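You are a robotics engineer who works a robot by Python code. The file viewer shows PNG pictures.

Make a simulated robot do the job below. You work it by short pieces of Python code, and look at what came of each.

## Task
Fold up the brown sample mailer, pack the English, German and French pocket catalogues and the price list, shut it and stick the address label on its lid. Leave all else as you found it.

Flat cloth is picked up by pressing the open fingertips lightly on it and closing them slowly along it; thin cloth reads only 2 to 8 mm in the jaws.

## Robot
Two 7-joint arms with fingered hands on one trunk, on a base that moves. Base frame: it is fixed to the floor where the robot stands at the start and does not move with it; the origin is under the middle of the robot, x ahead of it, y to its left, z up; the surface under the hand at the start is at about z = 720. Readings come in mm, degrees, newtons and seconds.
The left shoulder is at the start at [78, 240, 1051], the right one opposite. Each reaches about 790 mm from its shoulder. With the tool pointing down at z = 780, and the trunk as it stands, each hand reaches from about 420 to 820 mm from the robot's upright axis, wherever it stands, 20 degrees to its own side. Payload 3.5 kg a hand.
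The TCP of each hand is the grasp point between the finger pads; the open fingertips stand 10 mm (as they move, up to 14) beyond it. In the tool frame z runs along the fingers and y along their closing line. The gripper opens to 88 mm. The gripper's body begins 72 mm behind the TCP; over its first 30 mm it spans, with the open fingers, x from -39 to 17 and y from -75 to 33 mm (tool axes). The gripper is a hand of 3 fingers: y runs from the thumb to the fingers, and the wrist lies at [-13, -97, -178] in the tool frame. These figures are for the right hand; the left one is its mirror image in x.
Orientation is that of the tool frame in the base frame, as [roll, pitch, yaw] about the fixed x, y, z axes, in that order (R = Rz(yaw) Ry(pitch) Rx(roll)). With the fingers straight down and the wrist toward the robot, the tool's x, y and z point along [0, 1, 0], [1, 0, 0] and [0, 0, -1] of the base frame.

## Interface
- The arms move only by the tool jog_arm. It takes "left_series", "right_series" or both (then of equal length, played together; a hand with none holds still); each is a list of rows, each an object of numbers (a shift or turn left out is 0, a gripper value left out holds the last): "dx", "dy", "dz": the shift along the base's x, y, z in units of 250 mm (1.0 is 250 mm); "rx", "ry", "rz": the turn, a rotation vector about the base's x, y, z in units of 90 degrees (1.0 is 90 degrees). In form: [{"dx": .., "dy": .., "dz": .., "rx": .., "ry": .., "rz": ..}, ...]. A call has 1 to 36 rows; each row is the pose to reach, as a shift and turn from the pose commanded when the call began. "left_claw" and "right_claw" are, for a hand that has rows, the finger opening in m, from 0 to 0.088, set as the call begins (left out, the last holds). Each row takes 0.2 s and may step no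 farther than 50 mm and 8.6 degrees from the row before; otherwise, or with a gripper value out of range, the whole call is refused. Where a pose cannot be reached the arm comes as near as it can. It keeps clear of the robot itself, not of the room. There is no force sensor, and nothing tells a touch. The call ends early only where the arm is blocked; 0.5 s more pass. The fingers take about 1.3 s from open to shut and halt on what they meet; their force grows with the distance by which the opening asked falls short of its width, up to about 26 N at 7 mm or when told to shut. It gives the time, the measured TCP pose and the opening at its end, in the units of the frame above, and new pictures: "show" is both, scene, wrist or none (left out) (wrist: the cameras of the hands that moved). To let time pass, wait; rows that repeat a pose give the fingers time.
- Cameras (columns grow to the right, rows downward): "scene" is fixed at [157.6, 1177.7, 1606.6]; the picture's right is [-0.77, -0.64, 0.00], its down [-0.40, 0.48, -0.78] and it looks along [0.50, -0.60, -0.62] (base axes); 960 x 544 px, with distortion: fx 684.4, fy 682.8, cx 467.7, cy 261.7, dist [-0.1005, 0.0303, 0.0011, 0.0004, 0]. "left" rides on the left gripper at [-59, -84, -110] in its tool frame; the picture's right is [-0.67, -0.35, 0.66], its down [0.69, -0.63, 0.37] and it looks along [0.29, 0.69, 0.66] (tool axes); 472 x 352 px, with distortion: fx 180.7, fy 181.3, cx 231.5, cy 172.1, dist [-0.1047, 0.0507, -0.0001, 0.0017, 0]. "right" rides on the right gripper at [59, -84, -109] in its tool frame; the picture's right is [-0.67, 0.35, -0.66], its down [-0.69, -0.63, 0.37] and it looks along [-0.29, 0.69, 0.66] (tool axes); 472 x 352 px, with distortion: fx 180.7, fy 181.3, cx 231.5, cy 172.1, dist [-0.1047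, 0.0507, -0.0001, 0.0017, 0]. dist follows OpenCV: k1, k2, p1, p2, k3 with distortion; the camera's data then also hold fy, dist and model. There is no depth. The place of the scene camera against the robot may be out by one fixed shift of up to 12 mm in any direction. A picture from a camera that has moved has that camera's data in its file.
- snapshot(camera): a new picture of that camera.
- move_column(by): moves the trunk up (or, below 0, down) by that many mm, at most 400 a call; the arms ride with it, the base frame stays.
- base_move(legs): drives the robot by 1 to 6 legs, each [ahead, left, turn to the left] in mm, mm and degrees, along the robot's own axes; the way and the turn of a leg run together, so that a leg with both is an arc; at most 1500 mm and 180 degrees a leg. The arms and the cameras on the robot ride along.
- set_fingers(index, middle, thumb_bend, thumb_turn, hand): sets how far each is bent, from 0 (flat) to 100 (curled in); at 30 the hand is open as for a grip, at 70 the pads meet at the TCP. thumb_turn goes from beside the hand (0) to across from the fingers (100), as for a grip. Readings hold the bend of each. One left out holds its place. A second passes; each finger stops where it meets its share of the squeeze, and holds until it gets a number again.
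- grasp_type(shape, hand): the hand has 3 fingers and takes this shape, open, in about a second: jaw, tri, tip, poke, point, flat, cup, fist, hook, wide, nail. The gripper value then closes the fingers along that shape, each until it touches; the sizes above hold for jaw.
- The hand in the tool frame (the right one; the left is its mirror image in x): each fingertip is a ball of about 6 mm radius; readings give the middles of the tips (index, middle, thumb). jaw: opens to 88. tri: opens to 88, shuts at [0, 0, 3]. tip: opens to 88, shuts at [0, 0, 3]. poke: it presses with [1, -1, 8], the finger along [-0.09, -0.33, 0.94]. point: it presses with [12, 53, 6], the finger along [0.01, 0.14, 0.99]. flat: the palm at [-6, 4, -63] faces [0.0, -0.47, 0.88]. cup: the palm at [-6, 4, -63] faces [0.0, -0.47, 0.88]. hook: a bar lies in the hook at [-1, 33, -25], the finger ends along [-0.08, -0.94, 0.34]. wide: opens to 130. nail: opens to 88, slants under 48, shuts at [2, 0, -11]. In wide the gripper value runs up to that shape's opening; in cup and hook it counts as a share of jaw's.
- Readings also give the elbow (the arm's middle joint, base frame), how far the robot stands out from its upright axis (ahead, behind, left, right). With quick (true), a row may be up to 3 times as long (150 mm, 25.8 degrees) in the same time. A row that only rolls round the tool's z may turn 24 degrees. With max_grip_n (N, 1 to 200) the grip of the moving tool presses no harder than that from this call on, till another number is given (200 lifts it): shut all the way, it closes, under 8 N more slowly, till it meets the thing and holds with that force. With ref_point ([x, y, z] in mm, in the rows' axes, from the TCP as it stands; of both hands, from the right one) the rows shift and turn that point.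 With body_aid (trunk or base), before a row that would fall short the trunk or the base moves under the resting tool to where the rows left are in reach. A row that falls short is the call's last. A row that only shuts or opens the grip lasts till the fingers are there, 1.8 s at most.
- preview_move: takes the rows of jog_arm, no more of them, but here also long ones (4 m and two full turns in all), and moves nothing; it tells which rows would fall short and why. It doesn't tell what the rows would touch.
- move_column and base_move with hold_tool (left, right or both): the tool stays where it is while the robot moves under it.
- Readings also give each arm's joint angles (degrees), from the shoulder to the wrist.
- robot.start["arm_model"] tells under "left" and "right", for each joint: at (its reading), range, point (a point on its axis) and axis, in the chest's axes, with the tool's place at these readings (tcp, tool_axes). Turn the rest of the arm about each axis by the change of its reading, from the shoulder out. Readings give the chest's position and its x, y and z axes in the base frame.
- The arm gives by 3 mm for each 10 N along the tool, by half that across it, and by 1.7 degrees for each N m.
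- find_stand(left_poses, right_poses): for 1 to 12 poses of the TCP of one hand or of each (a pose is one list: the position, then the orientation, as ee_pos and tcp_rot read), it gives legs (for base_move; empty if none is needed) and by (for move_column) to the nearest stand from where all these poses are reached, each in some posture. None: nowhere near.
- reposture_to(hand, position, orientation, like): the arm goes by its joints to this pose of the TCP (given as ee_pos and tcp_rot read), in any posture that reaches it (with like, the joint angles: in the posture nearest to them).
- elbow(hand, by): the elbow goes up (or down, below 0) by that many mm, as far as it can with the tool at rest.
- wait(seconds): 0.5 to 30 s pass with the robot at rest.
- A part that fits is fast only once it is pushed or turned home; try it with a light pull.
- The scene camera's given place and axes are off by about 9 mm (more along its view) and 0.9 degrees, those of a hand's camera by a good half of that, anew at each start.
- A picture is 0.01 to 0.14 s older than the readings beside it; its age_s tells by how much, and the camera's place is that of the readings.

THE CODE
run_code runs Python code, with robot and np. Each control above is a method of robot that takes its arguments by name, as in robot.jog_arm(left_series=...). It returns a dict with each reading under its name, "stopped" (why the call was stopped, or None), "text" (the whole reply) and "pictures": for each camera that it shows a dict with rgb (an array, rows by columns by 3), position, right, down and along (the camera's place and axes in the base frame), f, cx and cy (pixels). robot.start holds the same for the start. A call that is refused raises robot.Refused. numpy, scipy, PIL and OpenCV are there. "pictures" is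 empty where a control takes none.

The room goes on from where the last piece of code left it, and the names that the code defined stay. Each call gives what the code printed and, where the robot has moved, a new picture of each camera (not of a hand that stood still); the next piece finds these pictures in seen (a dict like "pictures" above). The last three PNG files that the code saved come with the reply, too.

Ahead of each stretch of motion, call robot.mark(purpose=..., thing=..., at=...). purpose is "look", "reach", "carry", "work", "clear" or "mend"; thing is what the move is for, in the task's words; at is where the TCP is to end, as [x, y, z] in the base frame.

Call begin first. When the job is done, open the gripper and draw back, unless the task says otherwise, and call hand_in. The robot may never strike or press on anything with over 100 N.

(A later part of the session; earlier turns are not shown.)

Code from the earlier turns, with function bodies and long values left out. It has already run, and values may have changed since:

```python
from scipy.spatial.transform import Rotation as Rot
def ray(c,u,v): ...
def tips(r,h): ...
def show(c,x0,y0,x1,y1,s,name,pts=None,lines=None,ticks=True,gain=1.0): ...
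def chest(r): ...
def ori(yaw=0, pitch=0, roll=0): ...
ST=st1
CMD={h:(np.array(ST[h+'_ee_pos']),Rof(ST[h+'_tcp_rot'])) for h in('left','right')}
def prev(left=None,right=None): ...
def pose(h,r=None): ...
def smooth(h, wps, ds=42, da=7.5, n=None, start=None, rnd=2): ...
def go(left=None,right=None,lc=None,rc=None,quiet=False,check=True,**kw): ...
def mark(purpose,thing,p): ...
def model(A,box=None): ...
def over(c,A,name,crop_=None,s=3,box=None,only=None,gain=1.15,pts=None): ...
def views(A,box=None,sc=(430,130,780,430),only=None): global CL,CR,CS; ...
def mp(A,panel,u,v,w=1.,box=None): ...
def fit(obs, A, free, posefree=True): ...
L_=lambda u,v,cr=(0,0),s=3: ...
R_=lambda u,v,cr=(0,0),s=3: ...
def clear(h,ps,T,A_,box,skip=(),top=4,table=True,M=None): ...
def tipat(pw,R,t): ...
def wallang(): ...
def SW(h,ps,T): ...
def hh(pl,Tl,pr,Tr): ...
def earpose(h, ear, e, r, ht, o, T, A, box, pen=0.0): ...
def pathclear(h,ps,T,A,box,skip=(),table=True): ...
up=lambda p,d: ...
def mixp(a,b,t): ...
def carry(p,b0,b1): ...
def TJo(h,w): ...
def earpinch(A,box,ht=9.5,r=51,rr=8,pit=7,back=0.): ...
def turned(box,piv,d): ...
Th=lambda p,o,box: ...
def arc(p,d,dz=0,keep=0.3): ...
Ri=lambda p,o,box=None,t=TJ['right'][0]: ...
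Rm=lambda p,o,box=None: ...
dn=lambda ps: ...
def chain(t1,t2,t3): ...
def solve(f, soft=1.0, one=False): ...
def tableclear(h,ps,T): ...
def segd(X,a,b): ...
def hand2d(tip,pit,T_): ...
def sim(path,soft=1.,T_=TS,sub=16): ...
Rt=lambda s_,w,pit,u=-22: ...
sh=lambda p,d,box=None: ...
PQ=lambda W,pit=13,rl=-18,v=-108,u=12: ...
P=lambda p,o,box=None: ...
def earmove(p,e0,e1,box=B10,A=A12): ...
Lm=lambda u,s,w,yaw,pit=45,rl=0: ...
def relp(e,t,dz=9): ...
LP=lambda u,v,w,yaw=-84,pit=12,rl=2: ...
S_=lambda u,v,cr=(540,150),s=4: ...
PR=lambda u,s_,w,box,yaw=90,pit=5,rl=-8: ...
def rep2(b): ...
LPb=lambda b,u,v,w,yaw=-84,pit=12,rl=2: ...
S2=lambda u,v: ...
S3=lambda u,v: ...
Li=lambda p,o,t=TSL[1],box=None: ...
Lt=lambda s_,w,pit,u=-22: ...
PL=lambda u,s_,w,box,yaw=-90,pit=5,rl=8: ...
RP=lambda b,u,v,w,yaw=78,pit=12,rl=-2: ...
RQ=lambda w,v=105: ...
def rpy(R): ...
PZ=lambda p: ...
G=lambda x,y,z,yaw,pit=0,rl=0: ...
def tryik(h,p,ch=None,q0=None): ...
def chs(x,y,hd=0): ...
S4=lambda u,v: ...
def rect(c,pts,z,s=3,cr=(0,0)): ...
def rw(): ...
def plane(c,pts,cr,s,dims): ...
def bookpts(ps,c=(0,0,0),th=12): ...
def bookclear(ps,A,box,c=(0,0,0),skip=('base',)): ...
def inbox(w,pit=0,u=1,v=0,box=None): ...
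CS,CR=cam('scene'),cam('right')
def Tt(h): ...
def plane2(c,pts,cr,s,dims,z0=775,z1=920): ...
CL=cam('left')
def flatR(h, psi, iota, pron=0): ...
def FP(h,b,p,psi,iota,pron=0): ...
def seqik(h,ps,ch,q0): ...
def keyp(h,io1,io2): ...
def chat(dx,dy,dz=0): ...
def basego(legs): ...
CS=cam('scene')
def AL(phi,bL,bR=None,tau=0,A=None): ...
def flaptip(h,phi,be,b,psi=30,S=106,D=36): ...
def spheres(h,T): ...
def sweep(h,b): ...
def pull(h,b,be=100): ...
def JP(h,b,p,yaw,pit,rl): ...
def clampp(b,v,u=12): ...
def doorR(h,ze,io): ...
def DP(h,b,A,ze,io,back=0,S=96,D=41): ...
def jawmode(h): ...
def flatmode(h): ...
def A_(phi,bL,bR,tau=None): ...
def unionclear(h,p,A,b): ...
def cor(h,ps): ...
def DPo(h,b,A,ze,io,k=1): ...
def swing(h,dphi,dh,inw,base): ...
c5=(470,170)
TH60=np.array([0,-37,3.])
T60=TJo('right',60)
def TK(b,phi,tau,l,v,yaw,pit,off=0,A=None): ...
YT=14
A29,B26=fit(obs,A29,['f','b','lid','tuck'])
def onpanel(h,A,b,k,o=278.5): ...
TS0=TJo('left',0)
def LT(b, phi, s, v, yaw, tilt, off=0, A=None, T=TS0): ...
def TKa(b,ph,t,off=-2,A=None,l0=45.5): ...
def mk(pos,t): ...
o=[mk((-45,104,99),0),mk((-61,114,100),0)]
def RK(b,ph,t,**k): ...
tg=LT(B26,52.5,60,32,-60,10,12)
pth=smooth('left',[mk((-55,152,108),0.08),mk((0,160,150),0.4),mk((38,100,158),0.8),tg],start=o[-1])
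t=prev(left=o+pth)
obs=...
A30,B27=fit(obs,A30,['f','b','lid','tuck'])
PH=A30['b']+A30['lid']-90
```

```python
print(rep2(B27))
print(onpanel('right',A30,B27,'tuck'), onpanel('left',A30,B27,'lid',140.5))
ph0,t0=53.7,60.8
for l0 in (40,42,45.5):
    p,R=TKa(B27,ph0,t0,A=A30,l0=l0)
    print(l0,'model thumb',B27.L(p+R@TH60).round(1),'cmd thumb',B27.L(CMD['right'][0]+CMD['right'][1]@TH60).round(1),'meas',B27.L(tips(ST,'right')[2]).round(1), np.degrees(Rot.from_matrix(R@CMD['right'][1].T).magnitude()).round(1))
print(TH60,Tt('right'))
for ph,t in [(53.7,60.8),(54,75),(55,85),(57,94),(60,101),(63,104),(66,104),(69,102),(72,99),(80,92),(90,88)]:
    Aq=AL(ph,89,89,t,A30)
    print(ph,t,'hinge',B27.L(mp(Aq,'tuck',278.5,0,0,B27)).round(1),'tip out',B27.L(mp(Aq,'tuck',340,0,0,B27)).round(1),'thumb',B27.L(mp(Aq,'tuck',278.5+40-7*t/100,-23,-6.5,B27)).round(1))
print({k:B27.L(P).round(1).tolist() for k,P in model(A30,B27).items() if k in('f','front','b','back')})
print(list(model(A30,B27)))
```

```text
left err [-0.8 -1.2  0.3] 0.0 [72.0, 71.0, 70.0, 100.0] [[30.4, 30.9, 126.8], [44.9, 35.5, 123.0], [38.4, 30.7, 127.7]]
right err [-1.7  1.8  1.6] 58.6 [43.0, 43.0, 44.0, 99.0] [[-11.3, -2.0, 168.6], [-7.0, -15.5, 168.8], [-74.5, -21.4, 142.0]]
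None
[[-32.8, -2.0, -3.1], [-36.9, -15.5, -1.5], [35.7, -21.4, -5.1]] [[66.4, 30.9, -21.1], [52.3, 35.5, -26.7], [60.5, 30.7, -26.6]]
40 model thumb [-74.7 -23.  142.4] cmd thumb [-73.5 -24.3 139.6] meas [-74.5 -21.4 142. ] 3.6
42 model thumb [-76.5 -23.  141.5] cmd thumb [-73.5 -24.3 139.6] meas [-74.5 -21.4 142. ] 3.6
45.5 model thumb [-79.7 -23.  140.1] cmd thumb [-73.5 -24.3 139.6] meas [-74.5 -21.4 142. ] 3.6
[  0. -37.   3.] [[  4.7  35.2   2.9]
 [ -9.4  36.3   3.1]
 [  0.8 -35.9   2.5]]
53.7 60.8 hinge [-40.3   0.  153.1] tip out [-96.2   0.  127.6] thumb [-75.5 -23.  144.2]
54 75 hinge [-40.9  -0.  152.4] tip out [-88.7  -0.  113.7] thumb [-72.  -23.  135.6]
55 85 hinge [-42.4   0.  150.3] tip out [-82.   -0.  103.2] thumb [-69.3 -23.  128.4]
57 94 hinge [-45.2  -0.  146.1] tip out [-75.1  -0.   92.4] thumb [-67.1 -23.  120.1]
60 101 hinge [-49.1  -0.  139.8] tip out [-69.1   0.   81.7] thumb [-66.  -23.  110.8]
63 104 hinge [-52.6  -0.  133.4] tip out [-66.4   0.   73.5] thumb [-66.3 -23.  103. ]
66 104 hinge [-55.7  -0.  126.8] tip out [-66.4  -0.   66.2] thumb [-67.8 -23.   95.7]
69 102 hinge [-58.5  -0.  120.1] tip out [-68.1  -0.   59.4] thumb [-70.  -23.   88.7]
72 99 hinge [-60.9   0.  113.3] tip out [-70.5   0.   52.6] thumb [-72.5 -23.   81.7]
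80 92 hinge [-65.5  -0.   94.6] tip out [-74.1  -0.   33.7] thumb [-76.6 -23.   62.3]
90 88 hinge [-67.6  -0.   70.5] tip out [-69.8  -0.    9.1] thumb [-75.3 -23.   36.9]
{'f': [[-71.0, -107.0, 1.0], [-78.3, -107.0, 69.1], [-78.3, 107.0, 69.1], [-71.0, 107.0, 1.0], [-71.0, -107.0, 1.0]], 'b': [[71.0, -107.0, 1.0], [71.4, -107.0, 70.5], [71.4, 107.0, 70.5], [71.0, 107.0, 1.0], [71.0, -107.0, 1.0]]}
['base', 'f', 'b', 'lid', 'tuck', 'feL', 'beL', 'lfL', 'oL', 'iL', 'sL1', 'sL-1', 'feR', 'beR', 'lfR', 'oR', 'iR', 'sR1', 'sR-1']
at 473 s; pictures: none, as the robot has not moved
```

```python
TLs=Tt('left')
dR=B27.R@np.array([1.2,-1.0,-2.2])
def LL(ph,off=-2,s=60,b=None,A=None): return LT(b or B27,ph,s,32,-60,10-(ph-50.5)*0.5,off,A or A30,TLs)
def RR(ph,t,b=None,A=None,dp=0):
    p,R=TK(b or B27,ph,t,40-7*t/100,-23,YT,-12+0.5*t+dp,-2,A or A30); return (p+dR,R)
seq=[(53.7,64,6,3),(53.7,69,0,2.5),(54,76,-2,2),(54.6,83,-2,1.5),(55.6,89,-2,1),(57,94,-2,0.5),(58.5,98,-2,0),(60,101,-2,0)]
Ls=[LL(ph,o) for ph,t,o,dp in seq]; Rs=[RR(ph,t,dp=dp) for ph,t,o,dp in seq]
print(prev(left=Ls,right=Rs))
for (ph,t,o,dp),l,r in zip(seq,Ls,Rs):
    Aq=AL(ph,89,89,t,A30)
    print(ph,t,hh(l,TLs,r,Tt('right')),clear('right',r,Tt('right'),Aq,B27,top=3),clear('left',l,TLs,Aq,B27,top=2))
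mark('work','lid and its tuck flap',Rs[-1])
go(left=Ls,right=Rs)
A31=AL(60,89,89,101,A30)
print(rep2(B27)); print(onpanel('right',A31,B27,'tuck'), onpanel('left',A31,B27,'lid',140.5))
views(A31,B27,sc=(470,170,740,430))
```

```text
every row is in reach
left fingertips at the last pose, as now bent (base frame): [[536.0, 485.0, 893.0], [550.0, 485.0, 890.0], [545.0, 478.0, 894.0]]
right fingertips at the last pose, as now bent (base frame): [[511.0, 449.0, 938.0], [513.0, 434.0, 938.0], [456.0, 434.0, 893.0]]
53.7 64 (37.7, 'palm', 'mid5') [(-3.5, 'tuck', 'th7'), (22.7, 'lid', 'idx7'), (63.4, 'f', 'th7')] [(6.5, 'lid', 'idx7'), (49.1, 'b', 'mid7')]
53.7 69 (35.2, 'palm', 'mid5') [(-3.5, 'tuck', 'th7'), (22.6, 'lid', 'idx7'), (60.9, 'f', 'th7')] [(0.5, 'lid', 'idx7'), (47.3, 'b', 'mid7')]
54 76 (34.9, 'idx2', 'idx7') [(-3.6, 'tuck', 'th7'), (22.8, 'lid', 'idx7'), (56.9, 'f', 'th7')] [(-1.5, 'lid', 'idx7'), (46.9, 'b', 'mid7')]
54.6 83 (34.0, 'idx2', 'idx7') [(-3.5, 'tuck', 'th7'), (23.1, 'lid', 'idx7'), (52.8, 'f', 'th7')] [(-1.5, 'lid', 'idx7'), (46.8, 'b', 'mid7')]
55.6 89 (32.9, 'idx2', 'idx7') [(-3.5, 'tuck', 'th7'), (23.5, 'lid', 'idx7'), (48.5, 'f', 'th7')] [(-1.5, 'lid', 'idx7'), (46.8, 'b', 'mid7')]
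57 94 (31.7, 'idx2', 'idx7') [(-3.5, 'tuck', 'th7'), (23.7, 'lid', 'idx7'), (43.9, 'f', 'th7')] [(-1.5, 'lid', 'idx7'), (46.7, 'b', 'mid7')]
58.5 98 (30.4, 'idx2', 'idx7') [(-3.4, 'tuck', 'th7'), (23.9, 'lid', 'idx7'), (39.7, 'f', 'th7')] [(-1.5, 'lid', 'idx7'), (46.7, 'b', 'mid7')]
60 101 (29.7, 'idx2', 'idx7') [(-3.3, 'tuck', 'th7'), (24.1, 'lid', 'idx7'), (35.9, 'f', 'th7')] [(-1.5, 'lid', 'idx7'), (46.6, 'b', 'mid7')]
left tcp [ 21.4  32.  109.8] err [-2.   0.5 -0.6] [ 0.3  0.  -0.2] open 0.0 tips [[15.6, 34.3, 111.0], [27.9, 36.6, 107.3], [26.6, 25.3, 111.3]] q [104.0, 51.0, -82.0, 88.0, 122.0, -59.0, 9.0]
right tcp [-37.7 -16.  135. ] err [-3.   1.4  1.7] [ 0.2 -0.5 -0.1] open 55.9 tips [[-10.5, -4.4, 154.9], [-6.2, -17.9, 155.4], [-63.0, -22.3, 111.4]] q [68.0, 35.0, -58.0, 132.0, 32.0, -117.0, 111.0]
left err [-2.   0.5 -0.6] 0.0 [73.0, 72.0, 71.0, 100.0] [[13.8, 34.1, 111.0], [26.1, 36.5, 107.3], [24.8, 25.2, 111.3]]
right err [-3.   1.4  1.7] 55.9 [43.0, 43.0, 47.0, 99.0] [[-12.3, -4.5, 154.9], [-8.0, -18.0, 155.4], [-64.8, -22.3, 111.4]]
None
[[-26.2, -4.5, 28.8], [-28.1, -18.0, 32.8], [32.0, -22.3, -6.6]] [[70.1, 34.1, -6.2], [57.6, 36.5, -9.3], [60.8, 25.2, -12.0]]
at 476 s; pictures: scene, right, left, a.png, b.png, c.png
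```

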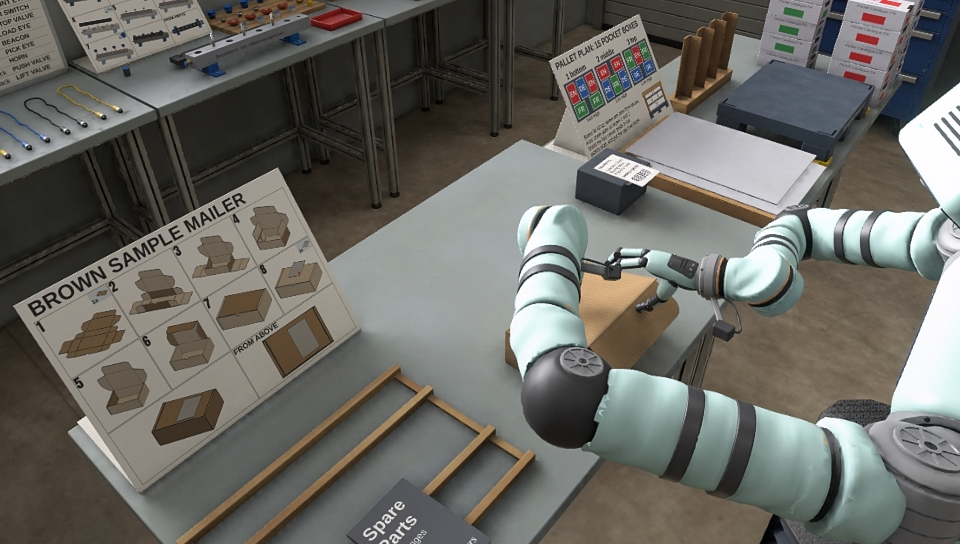

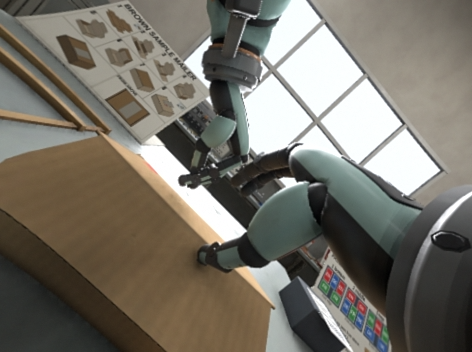

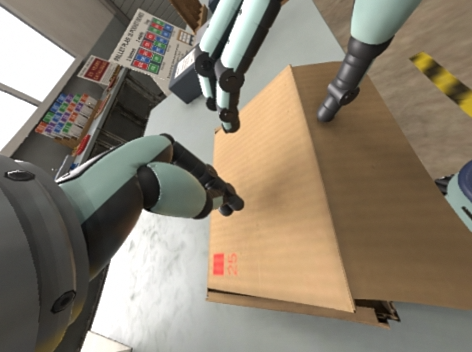

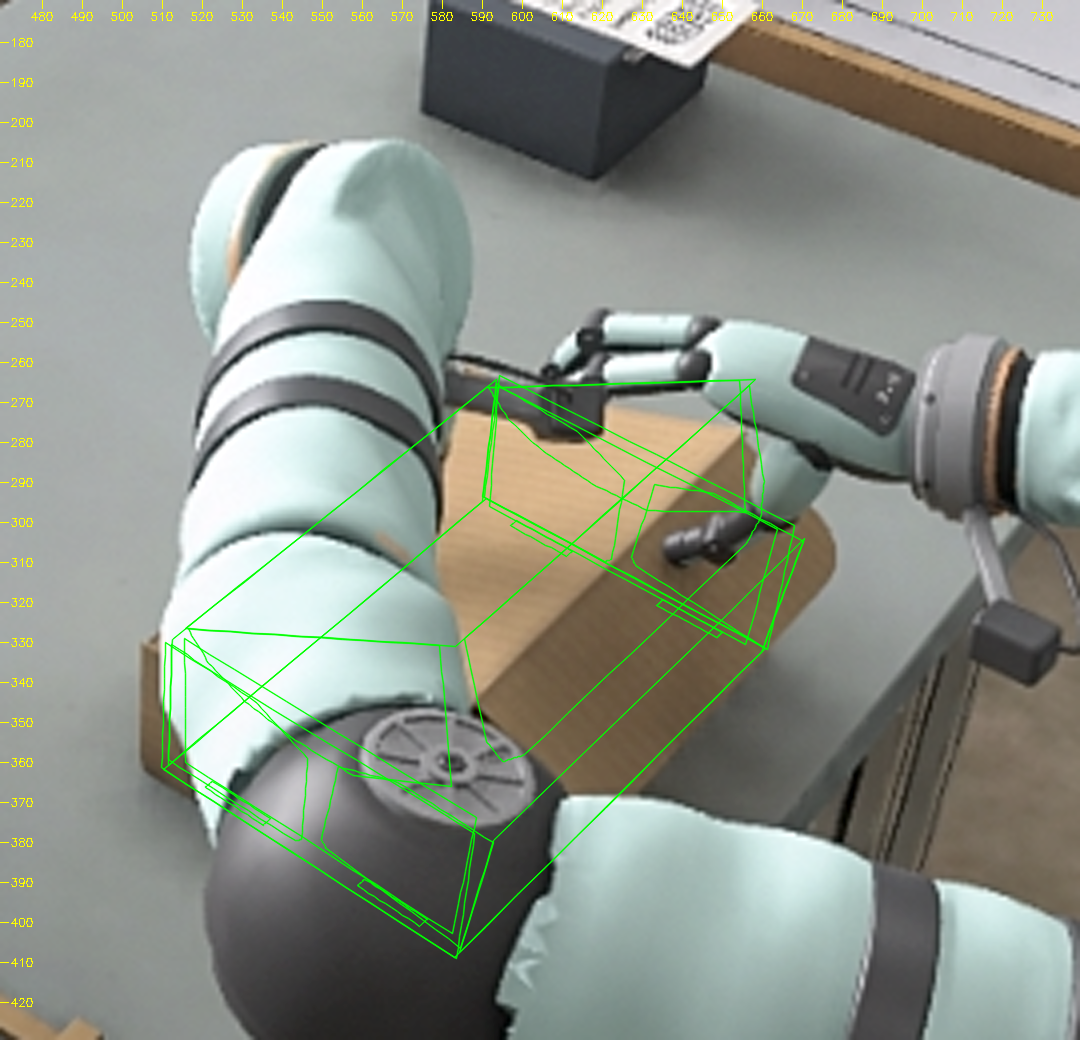

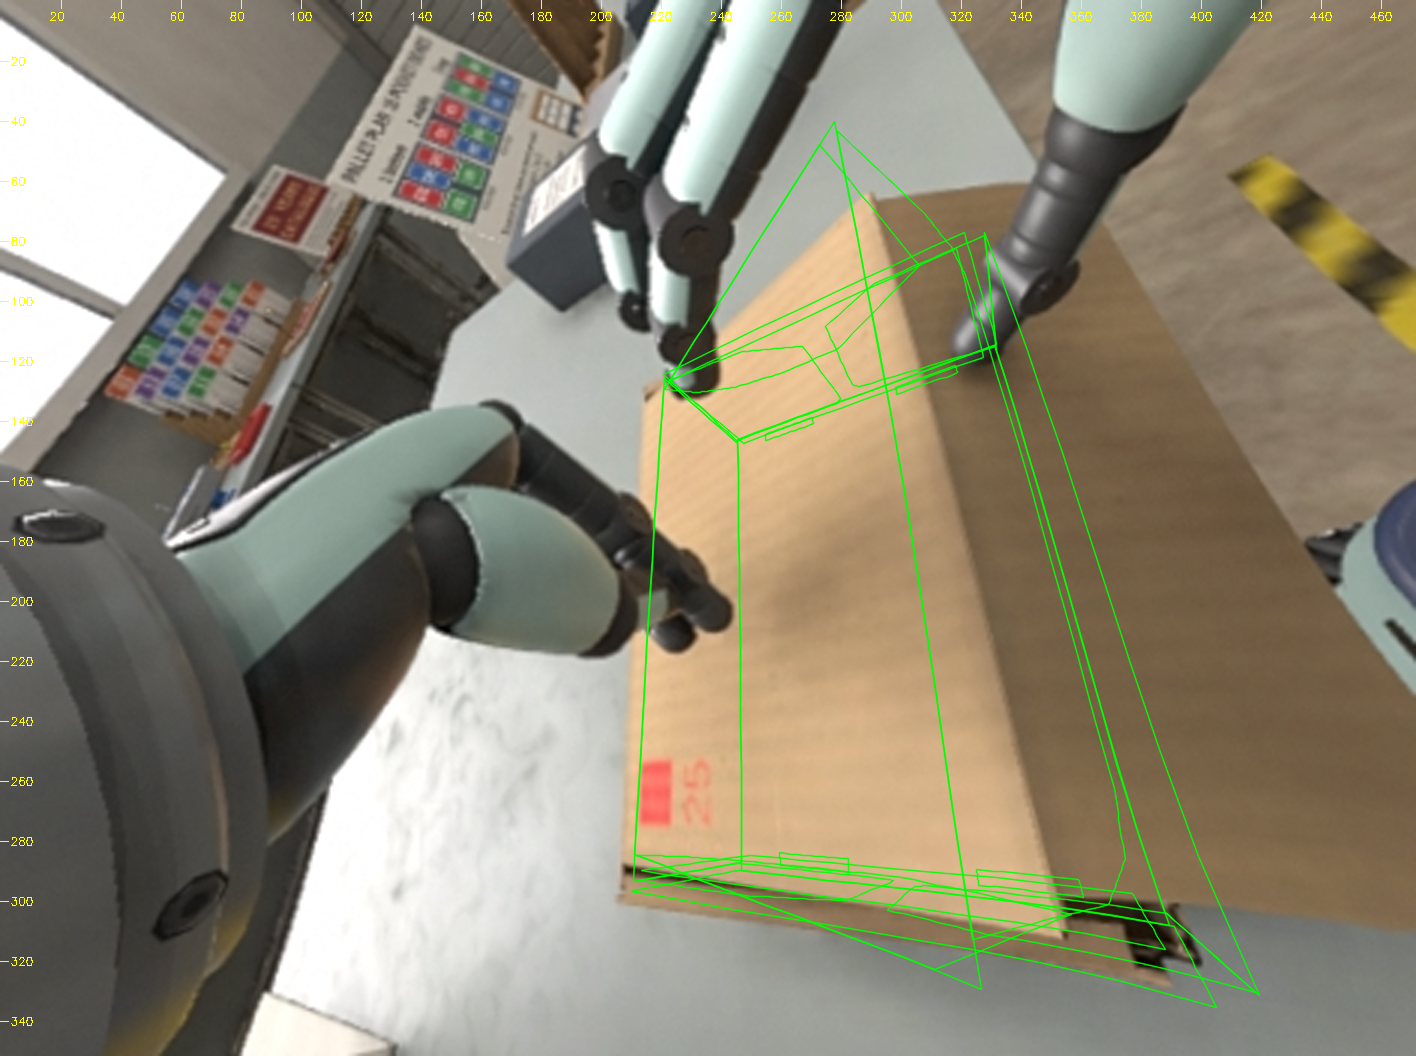

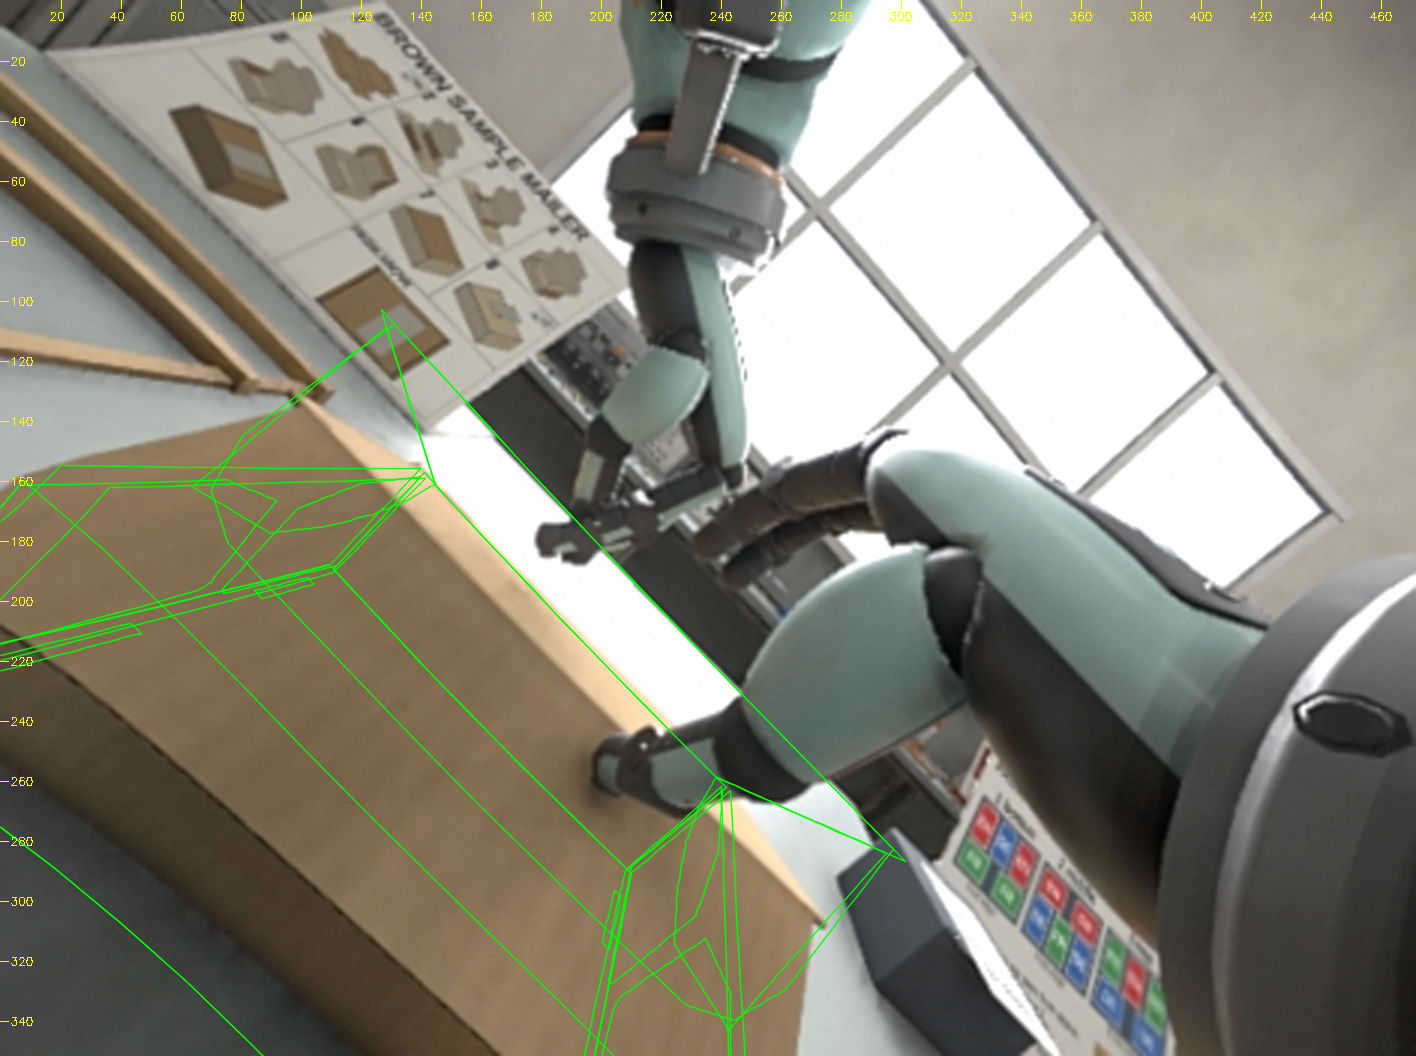

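```python
B=B27
c5=(470,170)
obs=[(*L_(874,197),'lid',(278.5,-103)),(*L_(1067,937),'lid',(278.5,103)),(*L_(624,866),'lid',(140.5,103)),(*L_(648,398),'lid',(140.5,-103)),
     (*R_(822,927),'lid',(278.5,-103)),(*R_(300,400),'lid',(278.5,103)),
     (*R_(100,700),'tuck',(340,-50),(340,50)),(*R_(480,1040),'tuck',(340,-50),(340,50)),
     (*L_(1120,250),'tuck',(340,-50),(340,50)),(*L_(1380,630),'tuck',(340,-50),(340,50)),
     (*S_(742,425,c5,4),'lid',(278.5,-103)),(*S_(700,730,c5,4),'tuck',(340,-50),(340,50))]
print({k:np.round(v,1).tolist() for k,v in (PAN.items() if 'PAN' in globals() else []) if k in('lid','tuck','lfL')})
A31,B28=fit(obs,AL(70,89,89,58,A30),['lid','tuck'])
print('phi',A31['lid']+A31['b']-90)
print(onpanel('right',A31,B28,'tuck'), onpanel('left',A31,B28,'lid',140.5))
over(CS,A31,'a.png',(470,170,740,430),4,B28,None);over(CL,A31,'b.png',None,3,B28,None);over(CR,A31,'c.png',None,3,B28,None)
for n,q,r in spheres('right',Tt('right')): print(n,np.round(q,1),r)
M=model(A31,B28)
for k in('lid','tuck','lfL'): print(k,B28.L(M[k]).round(1).tolist())
```

```text
{}
shift [ 9.5 -2.5  2.3] pose [529.7 450.  783. ] -1.0 {'lid': np.float64(74.3), 'tuck': np.float64(37.6)} res [3.6 0.5 0.7 2.7 6.1 4.6 0.1 0.4 0.5 0.8 4.7 0.7]
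phi 74.01424748873728
[[-53.6, -1.6, -28.6], [-57.3, -15.3, -27.7], [11.9, -17.3, -7.8]] [[74.3, 36.0, -20.8], [61.4, 37.8, -20.7], [64.2, 26.6, -24.0]]
idx0 [  6.  27. -65.] 8.5
idx1 [  5.8  32.8 -55.9] 8.142857142857142
idx2 [  5.6  37.1 -46.5] 7.785714285714286
idx3 [  5.4  39.9 -37. ] 7.428571428571429
idx4 [  5.2  41.  -27.3] 7.071428571428571
idx5 [  5.   40.6 -17.4] 6.714285714285714
idx6 [ 4.9 38.7 -7.4] 6.357142857142858
idx7 [ 4.7 35.2  2.9] 6.0
mid0 [-10.  29. -64.] 8.5
mid1 [ -9.9  37.6 -55.2] 8.142857142857142
mid2 [ -9.8  43.7 -46.2] 7.785714285714286
mid3 [ -9.7  47.2 -36.9] 7.428571428571429
mid4 [ -9.6  48.3 -27.3] 7.071428571428571
mid5 [ -9.5  46.8 -17.4] 6.714285714285714
mid6 [-9.5 42.8 -7.3] 6.357142857142858
mid7 [-9.4 36.3  3.1] 6.0
th0 [  3. -25. -75.] 16
th1 [  2.5 -30.4 -64.5] 16
th2 [  2.1 -34.5 -53.9] 14
th3 [  1.7 -37.2 -43. ] 10
th4 [  1.2 -38.7 -32. ] 8.5
th5 [  0.8 -38.8 -20.9] 8
th6 [  0.3 -37.6  -9.5] 7
th7 [ -0.1 -35.1   2. ] 6
palm [-10.  14. -74.] 13
palm [-10.   0. -83.] 15
palm [-10. -14. -91.] 17
palm [-10. -28. -98.] 18
palm [  6.  14. -74.] 13
palm [  6.   0. -83.] 15
palm [  6. -14. -91.] 17
palm [  6. -28. -98.] 18
flange [  -5.  -52. -118.] 33
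fl2 [  -8.  -72. -142.] 38
wrist [ -13.  -97. -178.] 45
cam [  61.  -91. -120.] 17
stalk [  35.  -72. -117.] 8
lid [[71.4, -99.0, 70.5], [-61.3, -99.0, 108.5], [-61.3, 99.0, 108.5], [71.4, 99.0, 70.5], [71.4, -99.0, 70.5]]
tuck [[-61.3, -94.0, 108.5], [-101.7, -94.0, 92.5], [-113.8, -88.0, 87.7], [-118.5, -76.0, 85.8], [-118.5, 76.0, 85.8], [-113.8, 88.0, 87.7], [-101.7, 94.0, 92.5], [-61.3, 94.0, 108.5], [-61.3, -94.0, 108.5]]
lfL [[69.9, 99.0, 70.9], [61.9, 99.3, 57.6], [46.0, 99.5, 45.5], [22.4, 99.8, 35.7], [-4.3, 100.0, 29.8], [-51.4, 100.0, 43.3], [-54.1, 99.0, 106.4], [69.9, 99.0, 70.9]]
at 476 s; pictures: a.png, b.png, c.png
```

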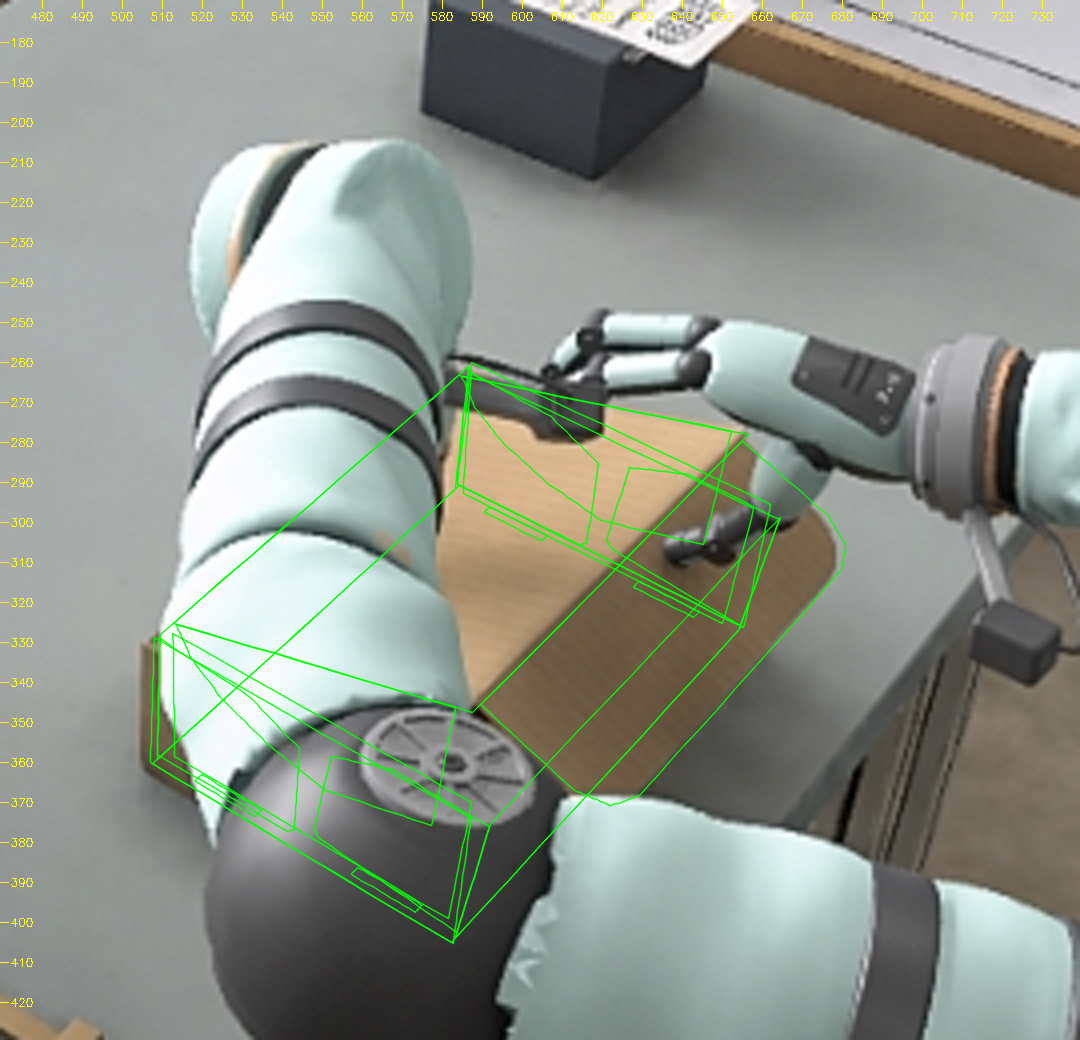

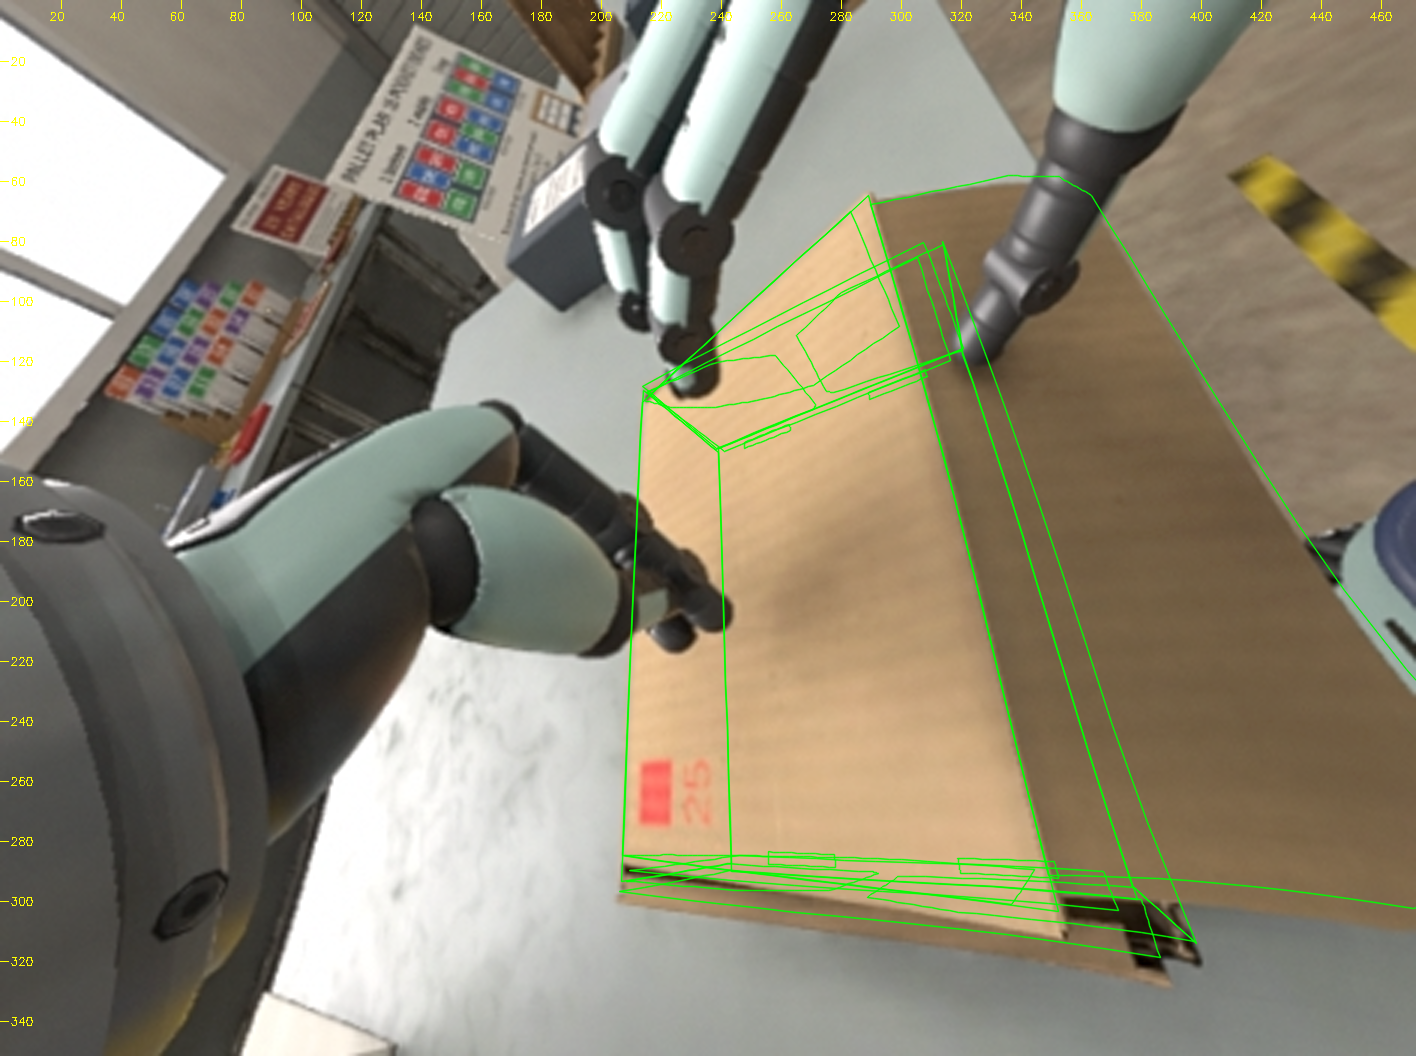

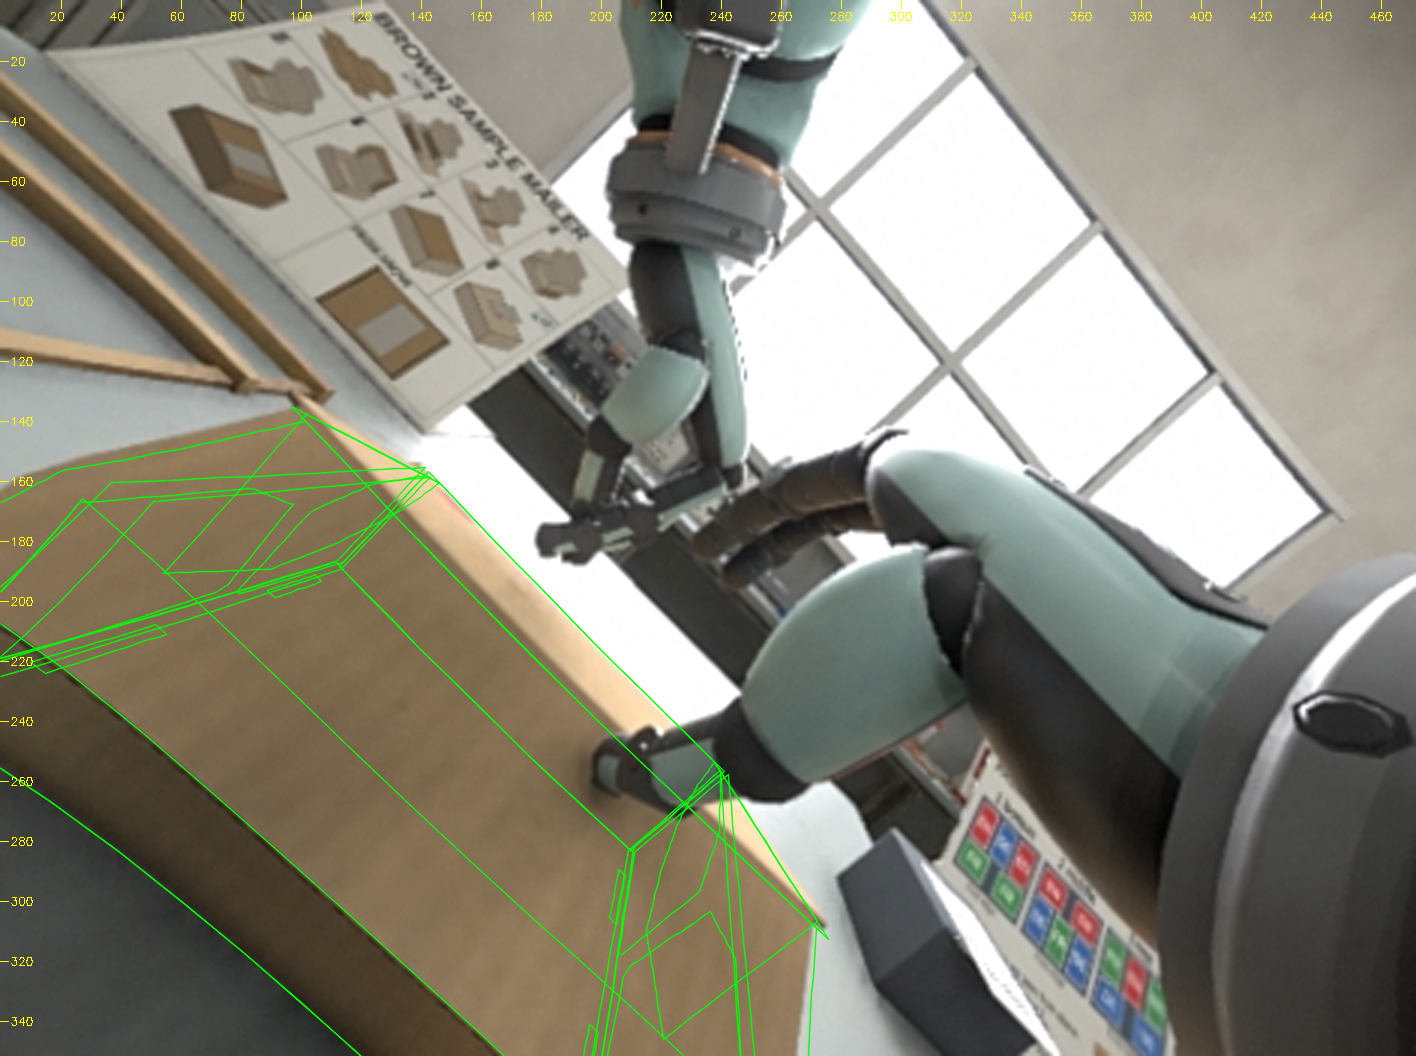

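```python
def toolpt(c,h,uv,x):
    p,R=pose(h); o=R.T@(c['position']-p); d=R.T@ray(c,*uv); t=(x-o[0])/d[0]; return (o+t*d).round(1)
show(CL,130,110,270,240,8,'a.png',gain=1.6)
show(CR,160,90,280,210,9,'b.png',gain=1.3)
print(Tt('left'))
for uv in [(497,420),(520,440),(633,510),(715,608)]:
    print(uv,[toolpt(CL,'left',(uv[0]/3,uv[1]/3),x).tolist() for x in (-5,-11)])
```

```text
[[-4.  -4.9 -0.6]
 [ 8.1 -0.6  1.9]
 [ 1.   8.3 -2. ]]
(497, 420) [[-5.0, 42.3, -61.3], [-11.0, 28.9, -66.5]]
(520, 440) [[-5.0, 37.9, -54.8], [-11.0, 24.9, -60.7]]
(633, 510) [[-5.0, 31.1, -16.4], [-11.0, 18.8, -26.2]]
(715, 608) [[-5.0, -1.4, 3.0], [-11.0, -10.3, -8.8]]
at 476 s; pictures: a.png, b.png
```

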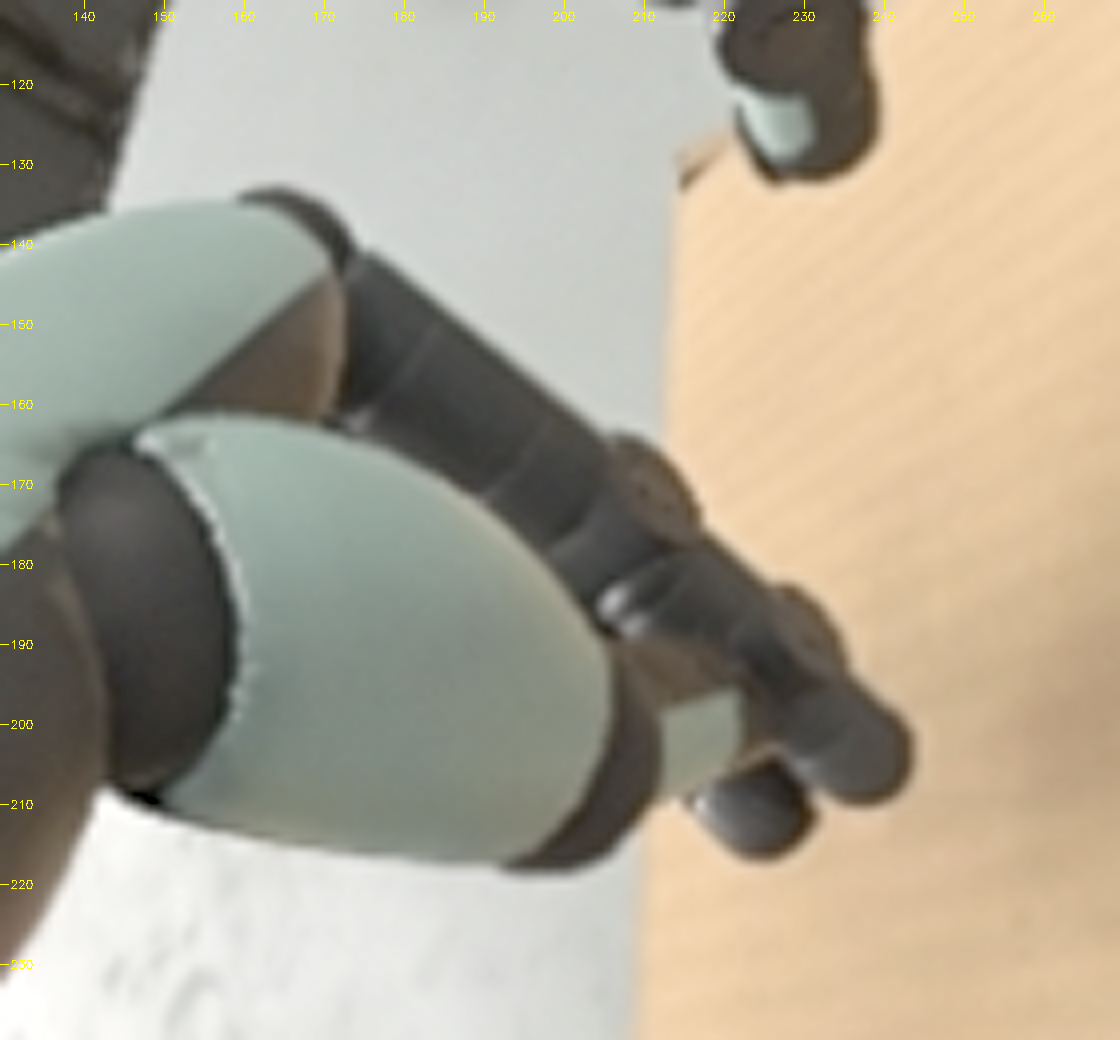

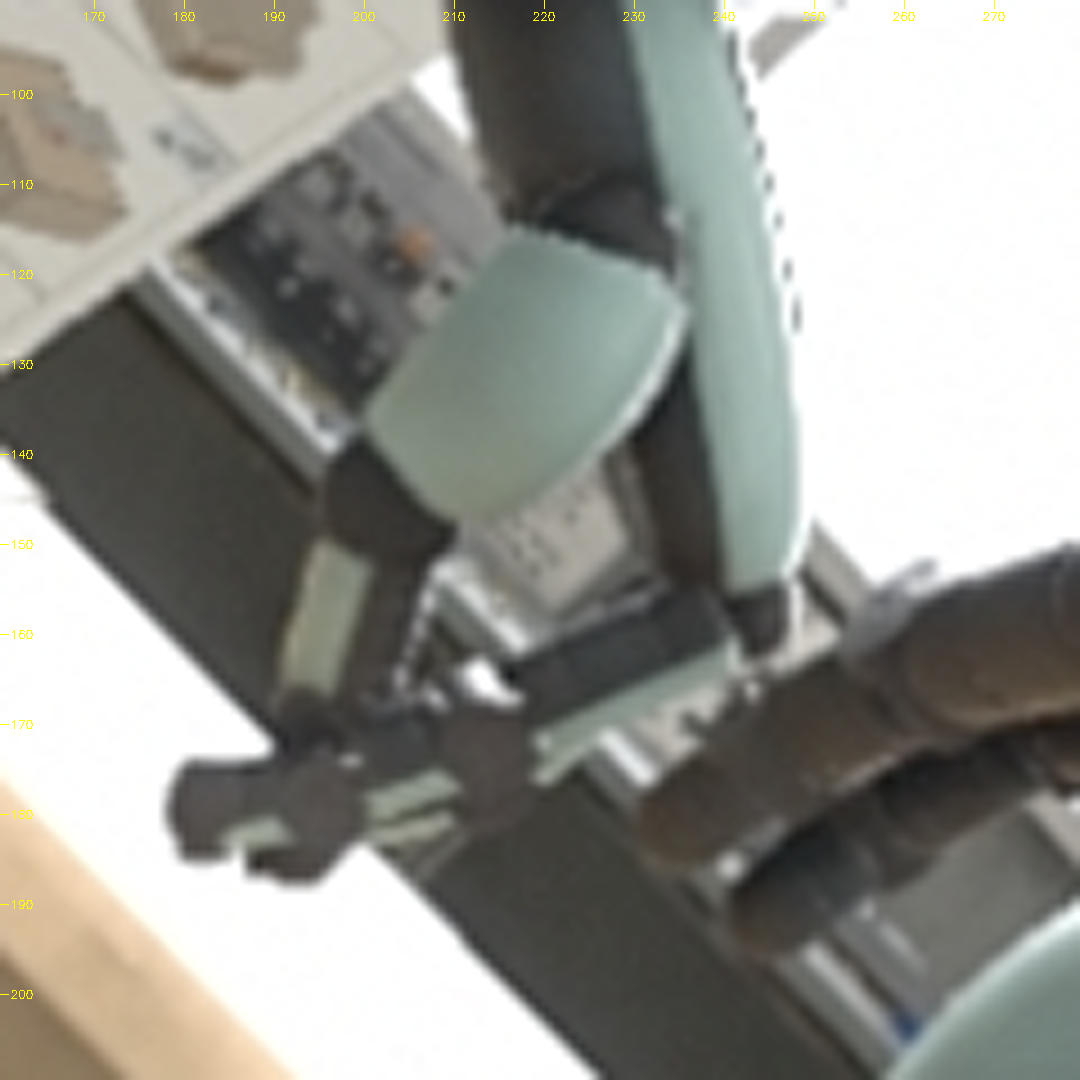

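```python
def tri2(ob):
    A_=np.zeros((3,3));b_=np.zeros(3)
    for c,uv in ob:
        d=ray(c,*uv);d=d/np.linalg.norm(d);P=np.eye(3)-np.outer(d,d);A_+=P;b_+=P@c['position']
    return np.linalg.solve(A_,b_)
p,R=pose('left')
for n,a,b in [('mcp',(168,151),(240,154)),('pip',(206,176),(214,174)),('dip',(226,191),(194,179)),('tip',(236,202),(182,179))]:
    X=tri2([(CL,a),(CR,b)]); print(n,(R.T@(X-p)).round(1),'R only',toolpt(CR,'left',b,-5),'L only',toolpt(CL,'left',a,-5))
# right hand, open 60
for n,uv in [('idx pip',(697/3,240/3))]: pass
for n,uv in [('pip',(262,160)),('dip',(247,173)),('tip',(235,181))]: print(n,toolpt(CR,'right',uv,5))
```

```text
mcp [-11.1  15.9 -66.6] R only [ -5.   20.  -67.9] L only [ -5.   27.1 -60.9]
pip [ -6.9  14.4 -29.9] R only [ -5.   15.8 -30.1] L only [ -5.   17.2 -27.1]
dip [ -7.1   3.2 -11.3] R only [ -5.    3.1 -10.3] L only [-5.   8.2 -7.7]
tip [-6.3 -5.8 -2.6] R only [-5.  -6.9 -1.5] L only [-5.  -1.7 -0.2]
pip [  5.   50.9 -25.2]
dip [  5.   41.1 -10.3]
tip [ 5.  37.4  4.3]
at 476 s; pictures: none, as the robot has not moved
```

```python
TLs=Tt('left')
def LL(ph,off=0,s=90,b=None,A=None,v=36): return LT(b or B28,ph,s,v,-60,10-(ph-50.5)*0.5,off,A or A31,TLs)
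TSR=np.array([[5,7,3],[-9,7,3],[0,-8,3.]])
# finger chain in the tool (y,z), shut
CH=np.array([[7,3],[15.5,-8],[25,-28],[23,-66.]])
def EP(b,ph,t,pit,c=11,v=-6,yaw=4,A=None,gap=0):
    # right hand with the back of its fingers on the tuck's free edge, c mm up from the tip
    E=mp(AL(ph,89,89,t,A or A31),'tuck',340,v,0,b)
    d=(CH[1]-CH[0]);L=np.linalg.norm(d);d=d/L;n=np.array([-d[1],d[0]])
    q=CH[0]+d*c+n*(6.3+gap)
    R=b.R@ori(yaw,pit,0); return tipat(E,R,np.array([-2,q[0],q[1]]))
print(B28.L(CMD['right'][0]).round(1))
stroke=[(55,30,-5),(55,40,-2),(55,50,1),(55,60,4),(55,70,8),(55,80,12),(55.5,90,16),(56.5,98,19),(58,103,22)]
for ph,t,pit in stroke:
    r=EP(B28,ph,t,pit); Aq=AL(ph,89,89,t,A31)
    print(ph,t,B28.L(r[0]+r[1]@TSR[0]).round(1),hh(LL(ph),TLs,r,TSR),clear('right',r,TSR,Aq,B28,top=3))
P0=EP(B28,55,22,-5,gap=8)
W1=(B28.W([-62,-12,182]),B28.R@ori(11,24,0))
W2=(B28.W([-112,-6,182]),B28.R@ori(6,3,0))
Rs=smooth('right',[W1,W2,P0],ds=26,da=7.5)
Ls=smooth('left',[LL(55)],ds=22); Ls=Ls+[Ls[-1]]*(len(Rs)-len(Ls))
print(len(Rs),prev(left=Ls,right=Rs))
A55=AL(55,89,89,25,A31)
for i,(l,r) in enumerate(zip(Ls,Rs)):
    op=max(2,56-13*(i+0.0)); T=TJo('right',op)
    print(i,op,B28.L(r[0]).round(0),hh(l,TLs,r,T),hh(l,TLs,r,Tt('right')),clear('right',r,T,A55,B28,top=2))
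full=Rs+[EP(B28,ph,t,pit) for ph,t,pit in stroke]
print(prev(right=full))
print(seqik('right',full,chest(ST),ST['right']['joints'] if 'right' in ST and 'joints' in ST['right'] else None) if False else '')
```

```text
[-46.8 -13.6 133.3]
55 30 [-115.4    0.1  152.2] (61.7, 'cam', 'palm') [(-3.1, 'tuck', 'mid6'), (47.2, 'lid', 'mid4'), (83.6, 'f', 'mid7')]
55 40 [-115.4    0.2  140.8] (67.3, 'cam', 'palm') [(-3.1, 'tuck', 'mid6'), (44.5, 'lid', 'mid4'), (73.3, 'f', 'mid7')]
55 50 [-113.4    0.2  129.6] (73.3, 'cam', 'palm') [(-3.1, 'tuck', 'mid6'), (40.5, 'lid', 'mid3'), (62.5, 'f', 'mid7')]
55 60 [-109.6    0.2  118.9] (79.3, 'cam', 'palm') [(-3.0, 'tuck', 'mid6'), (36.6, 'lid', 'mid3'), (51.3, 'f', 'mid7')]
55 70 [-104.     0.2  108.8] (81.4, 'idx6', 'mid3') [(-3.1, 'tuck', 'mid6'), (33.4, 'lid', 'mid3'), (39.7, 'f', 'mid7')]
55 80 [-96.8   0.3  99.7] (77.4, 'idx6', 'mid3') [(-3.1, 'tuck', 'mid6'), (28.2, 'f', 'mid7'), (29.3, 'lid', 'mid2')]
55.5 90 [-88.4   0.3  90.7] (72.3, 'idx7', 'mid3') [(-3.1, 'tuck', 'mid6'), (16.4, 'f', 'mid7'), (24.7, 'lid', 'mid2')]
56.5 98 [-81.1   0.3  83.2] (67.6, 'idx7', 'mid3') [(-3.1, 'tuck', 'mid6'), (7.2, 'f', 'mid7'), (20.6, 'lid', 'mid2')]
58 103 [-76.1   0.4  76.9] (64.6, 'idx7', 'idx3') [(-3.6, 'tuck', 'mid5'), (1.1, 'f', 'idx7'), (18.4, 'lid', 'mid2')]
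7 every row is in reach
left fingertips at the last pose, as now bent (base frame): [[525.0, 489.0, 915.0], [537.0, 492.0, 913.0], [536.0, 478.0, 916.0]]
right fingertips at the last pose, as now bent (base frame): [[438.0, 455.0, 948.0], [439.0, 440.0, 948.0], [366.0, 446.0, 955.0]]
0 56.0 [-51. -13. 148.] (29.0, 'idx3', 'idx7') (29.0, 'idx2', 'idx7') [(-5.9, 'tuck', 'th4'), (15.3, 'lid', 'idx7')]
1 43.0 [-60. -12. 169.] (36.7, 'palm', 'mid5') (31.2, 'palm', 'idx6') [(-4.4, 'tuck', 'th6'), (21.6, 'lid', 'idx7')]
2 30.0 [-73. -11. 180.] (47.0, 'palm', 'mid5') (38.3, 'palm', 'idx5') [(2.5, 'tuck', 'th7'), (27.3, 'lid', 'mid7')]
3 17.0 [-89.  -9. 182.] (58.9, 'cam', 'palm') (48.3, 'palm', 'idx5') [(7.5, 'tuck', 'th7'), (36.9, 'lid', 'mid7')]
4 4.0 [-105.   -7.  181.] (57.3, 'cam', 'palm') (57.3, 'cam', 'palm') [(11.7, 'tuck', 'idx7'), (51.3, 'lid', 'mid6')]
5 2 [-120.   -6.  175.] (57.8, 'cam', 'palm') (57.8, 'cam', 'palm') [(7.6, 'tuck', 'mid7'), (57.2, 'lid', 'mid5')]
6 2 [-126.   -6.  170.] (59.3, 'cam', 'palm') (59.3, 'cam', 'palm') [(6.3, 'tuck', 'mid6'), (57.6, 'lid', 'mid4')]
every row is in reach
right fingertips at the last pose, as now bent (base frame): [[480.0, 454.0, 872.0], [481.0, 440.0, 872.0], [412.0, 446.0, 845.0]]
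at 476 s; pictures: scene
```

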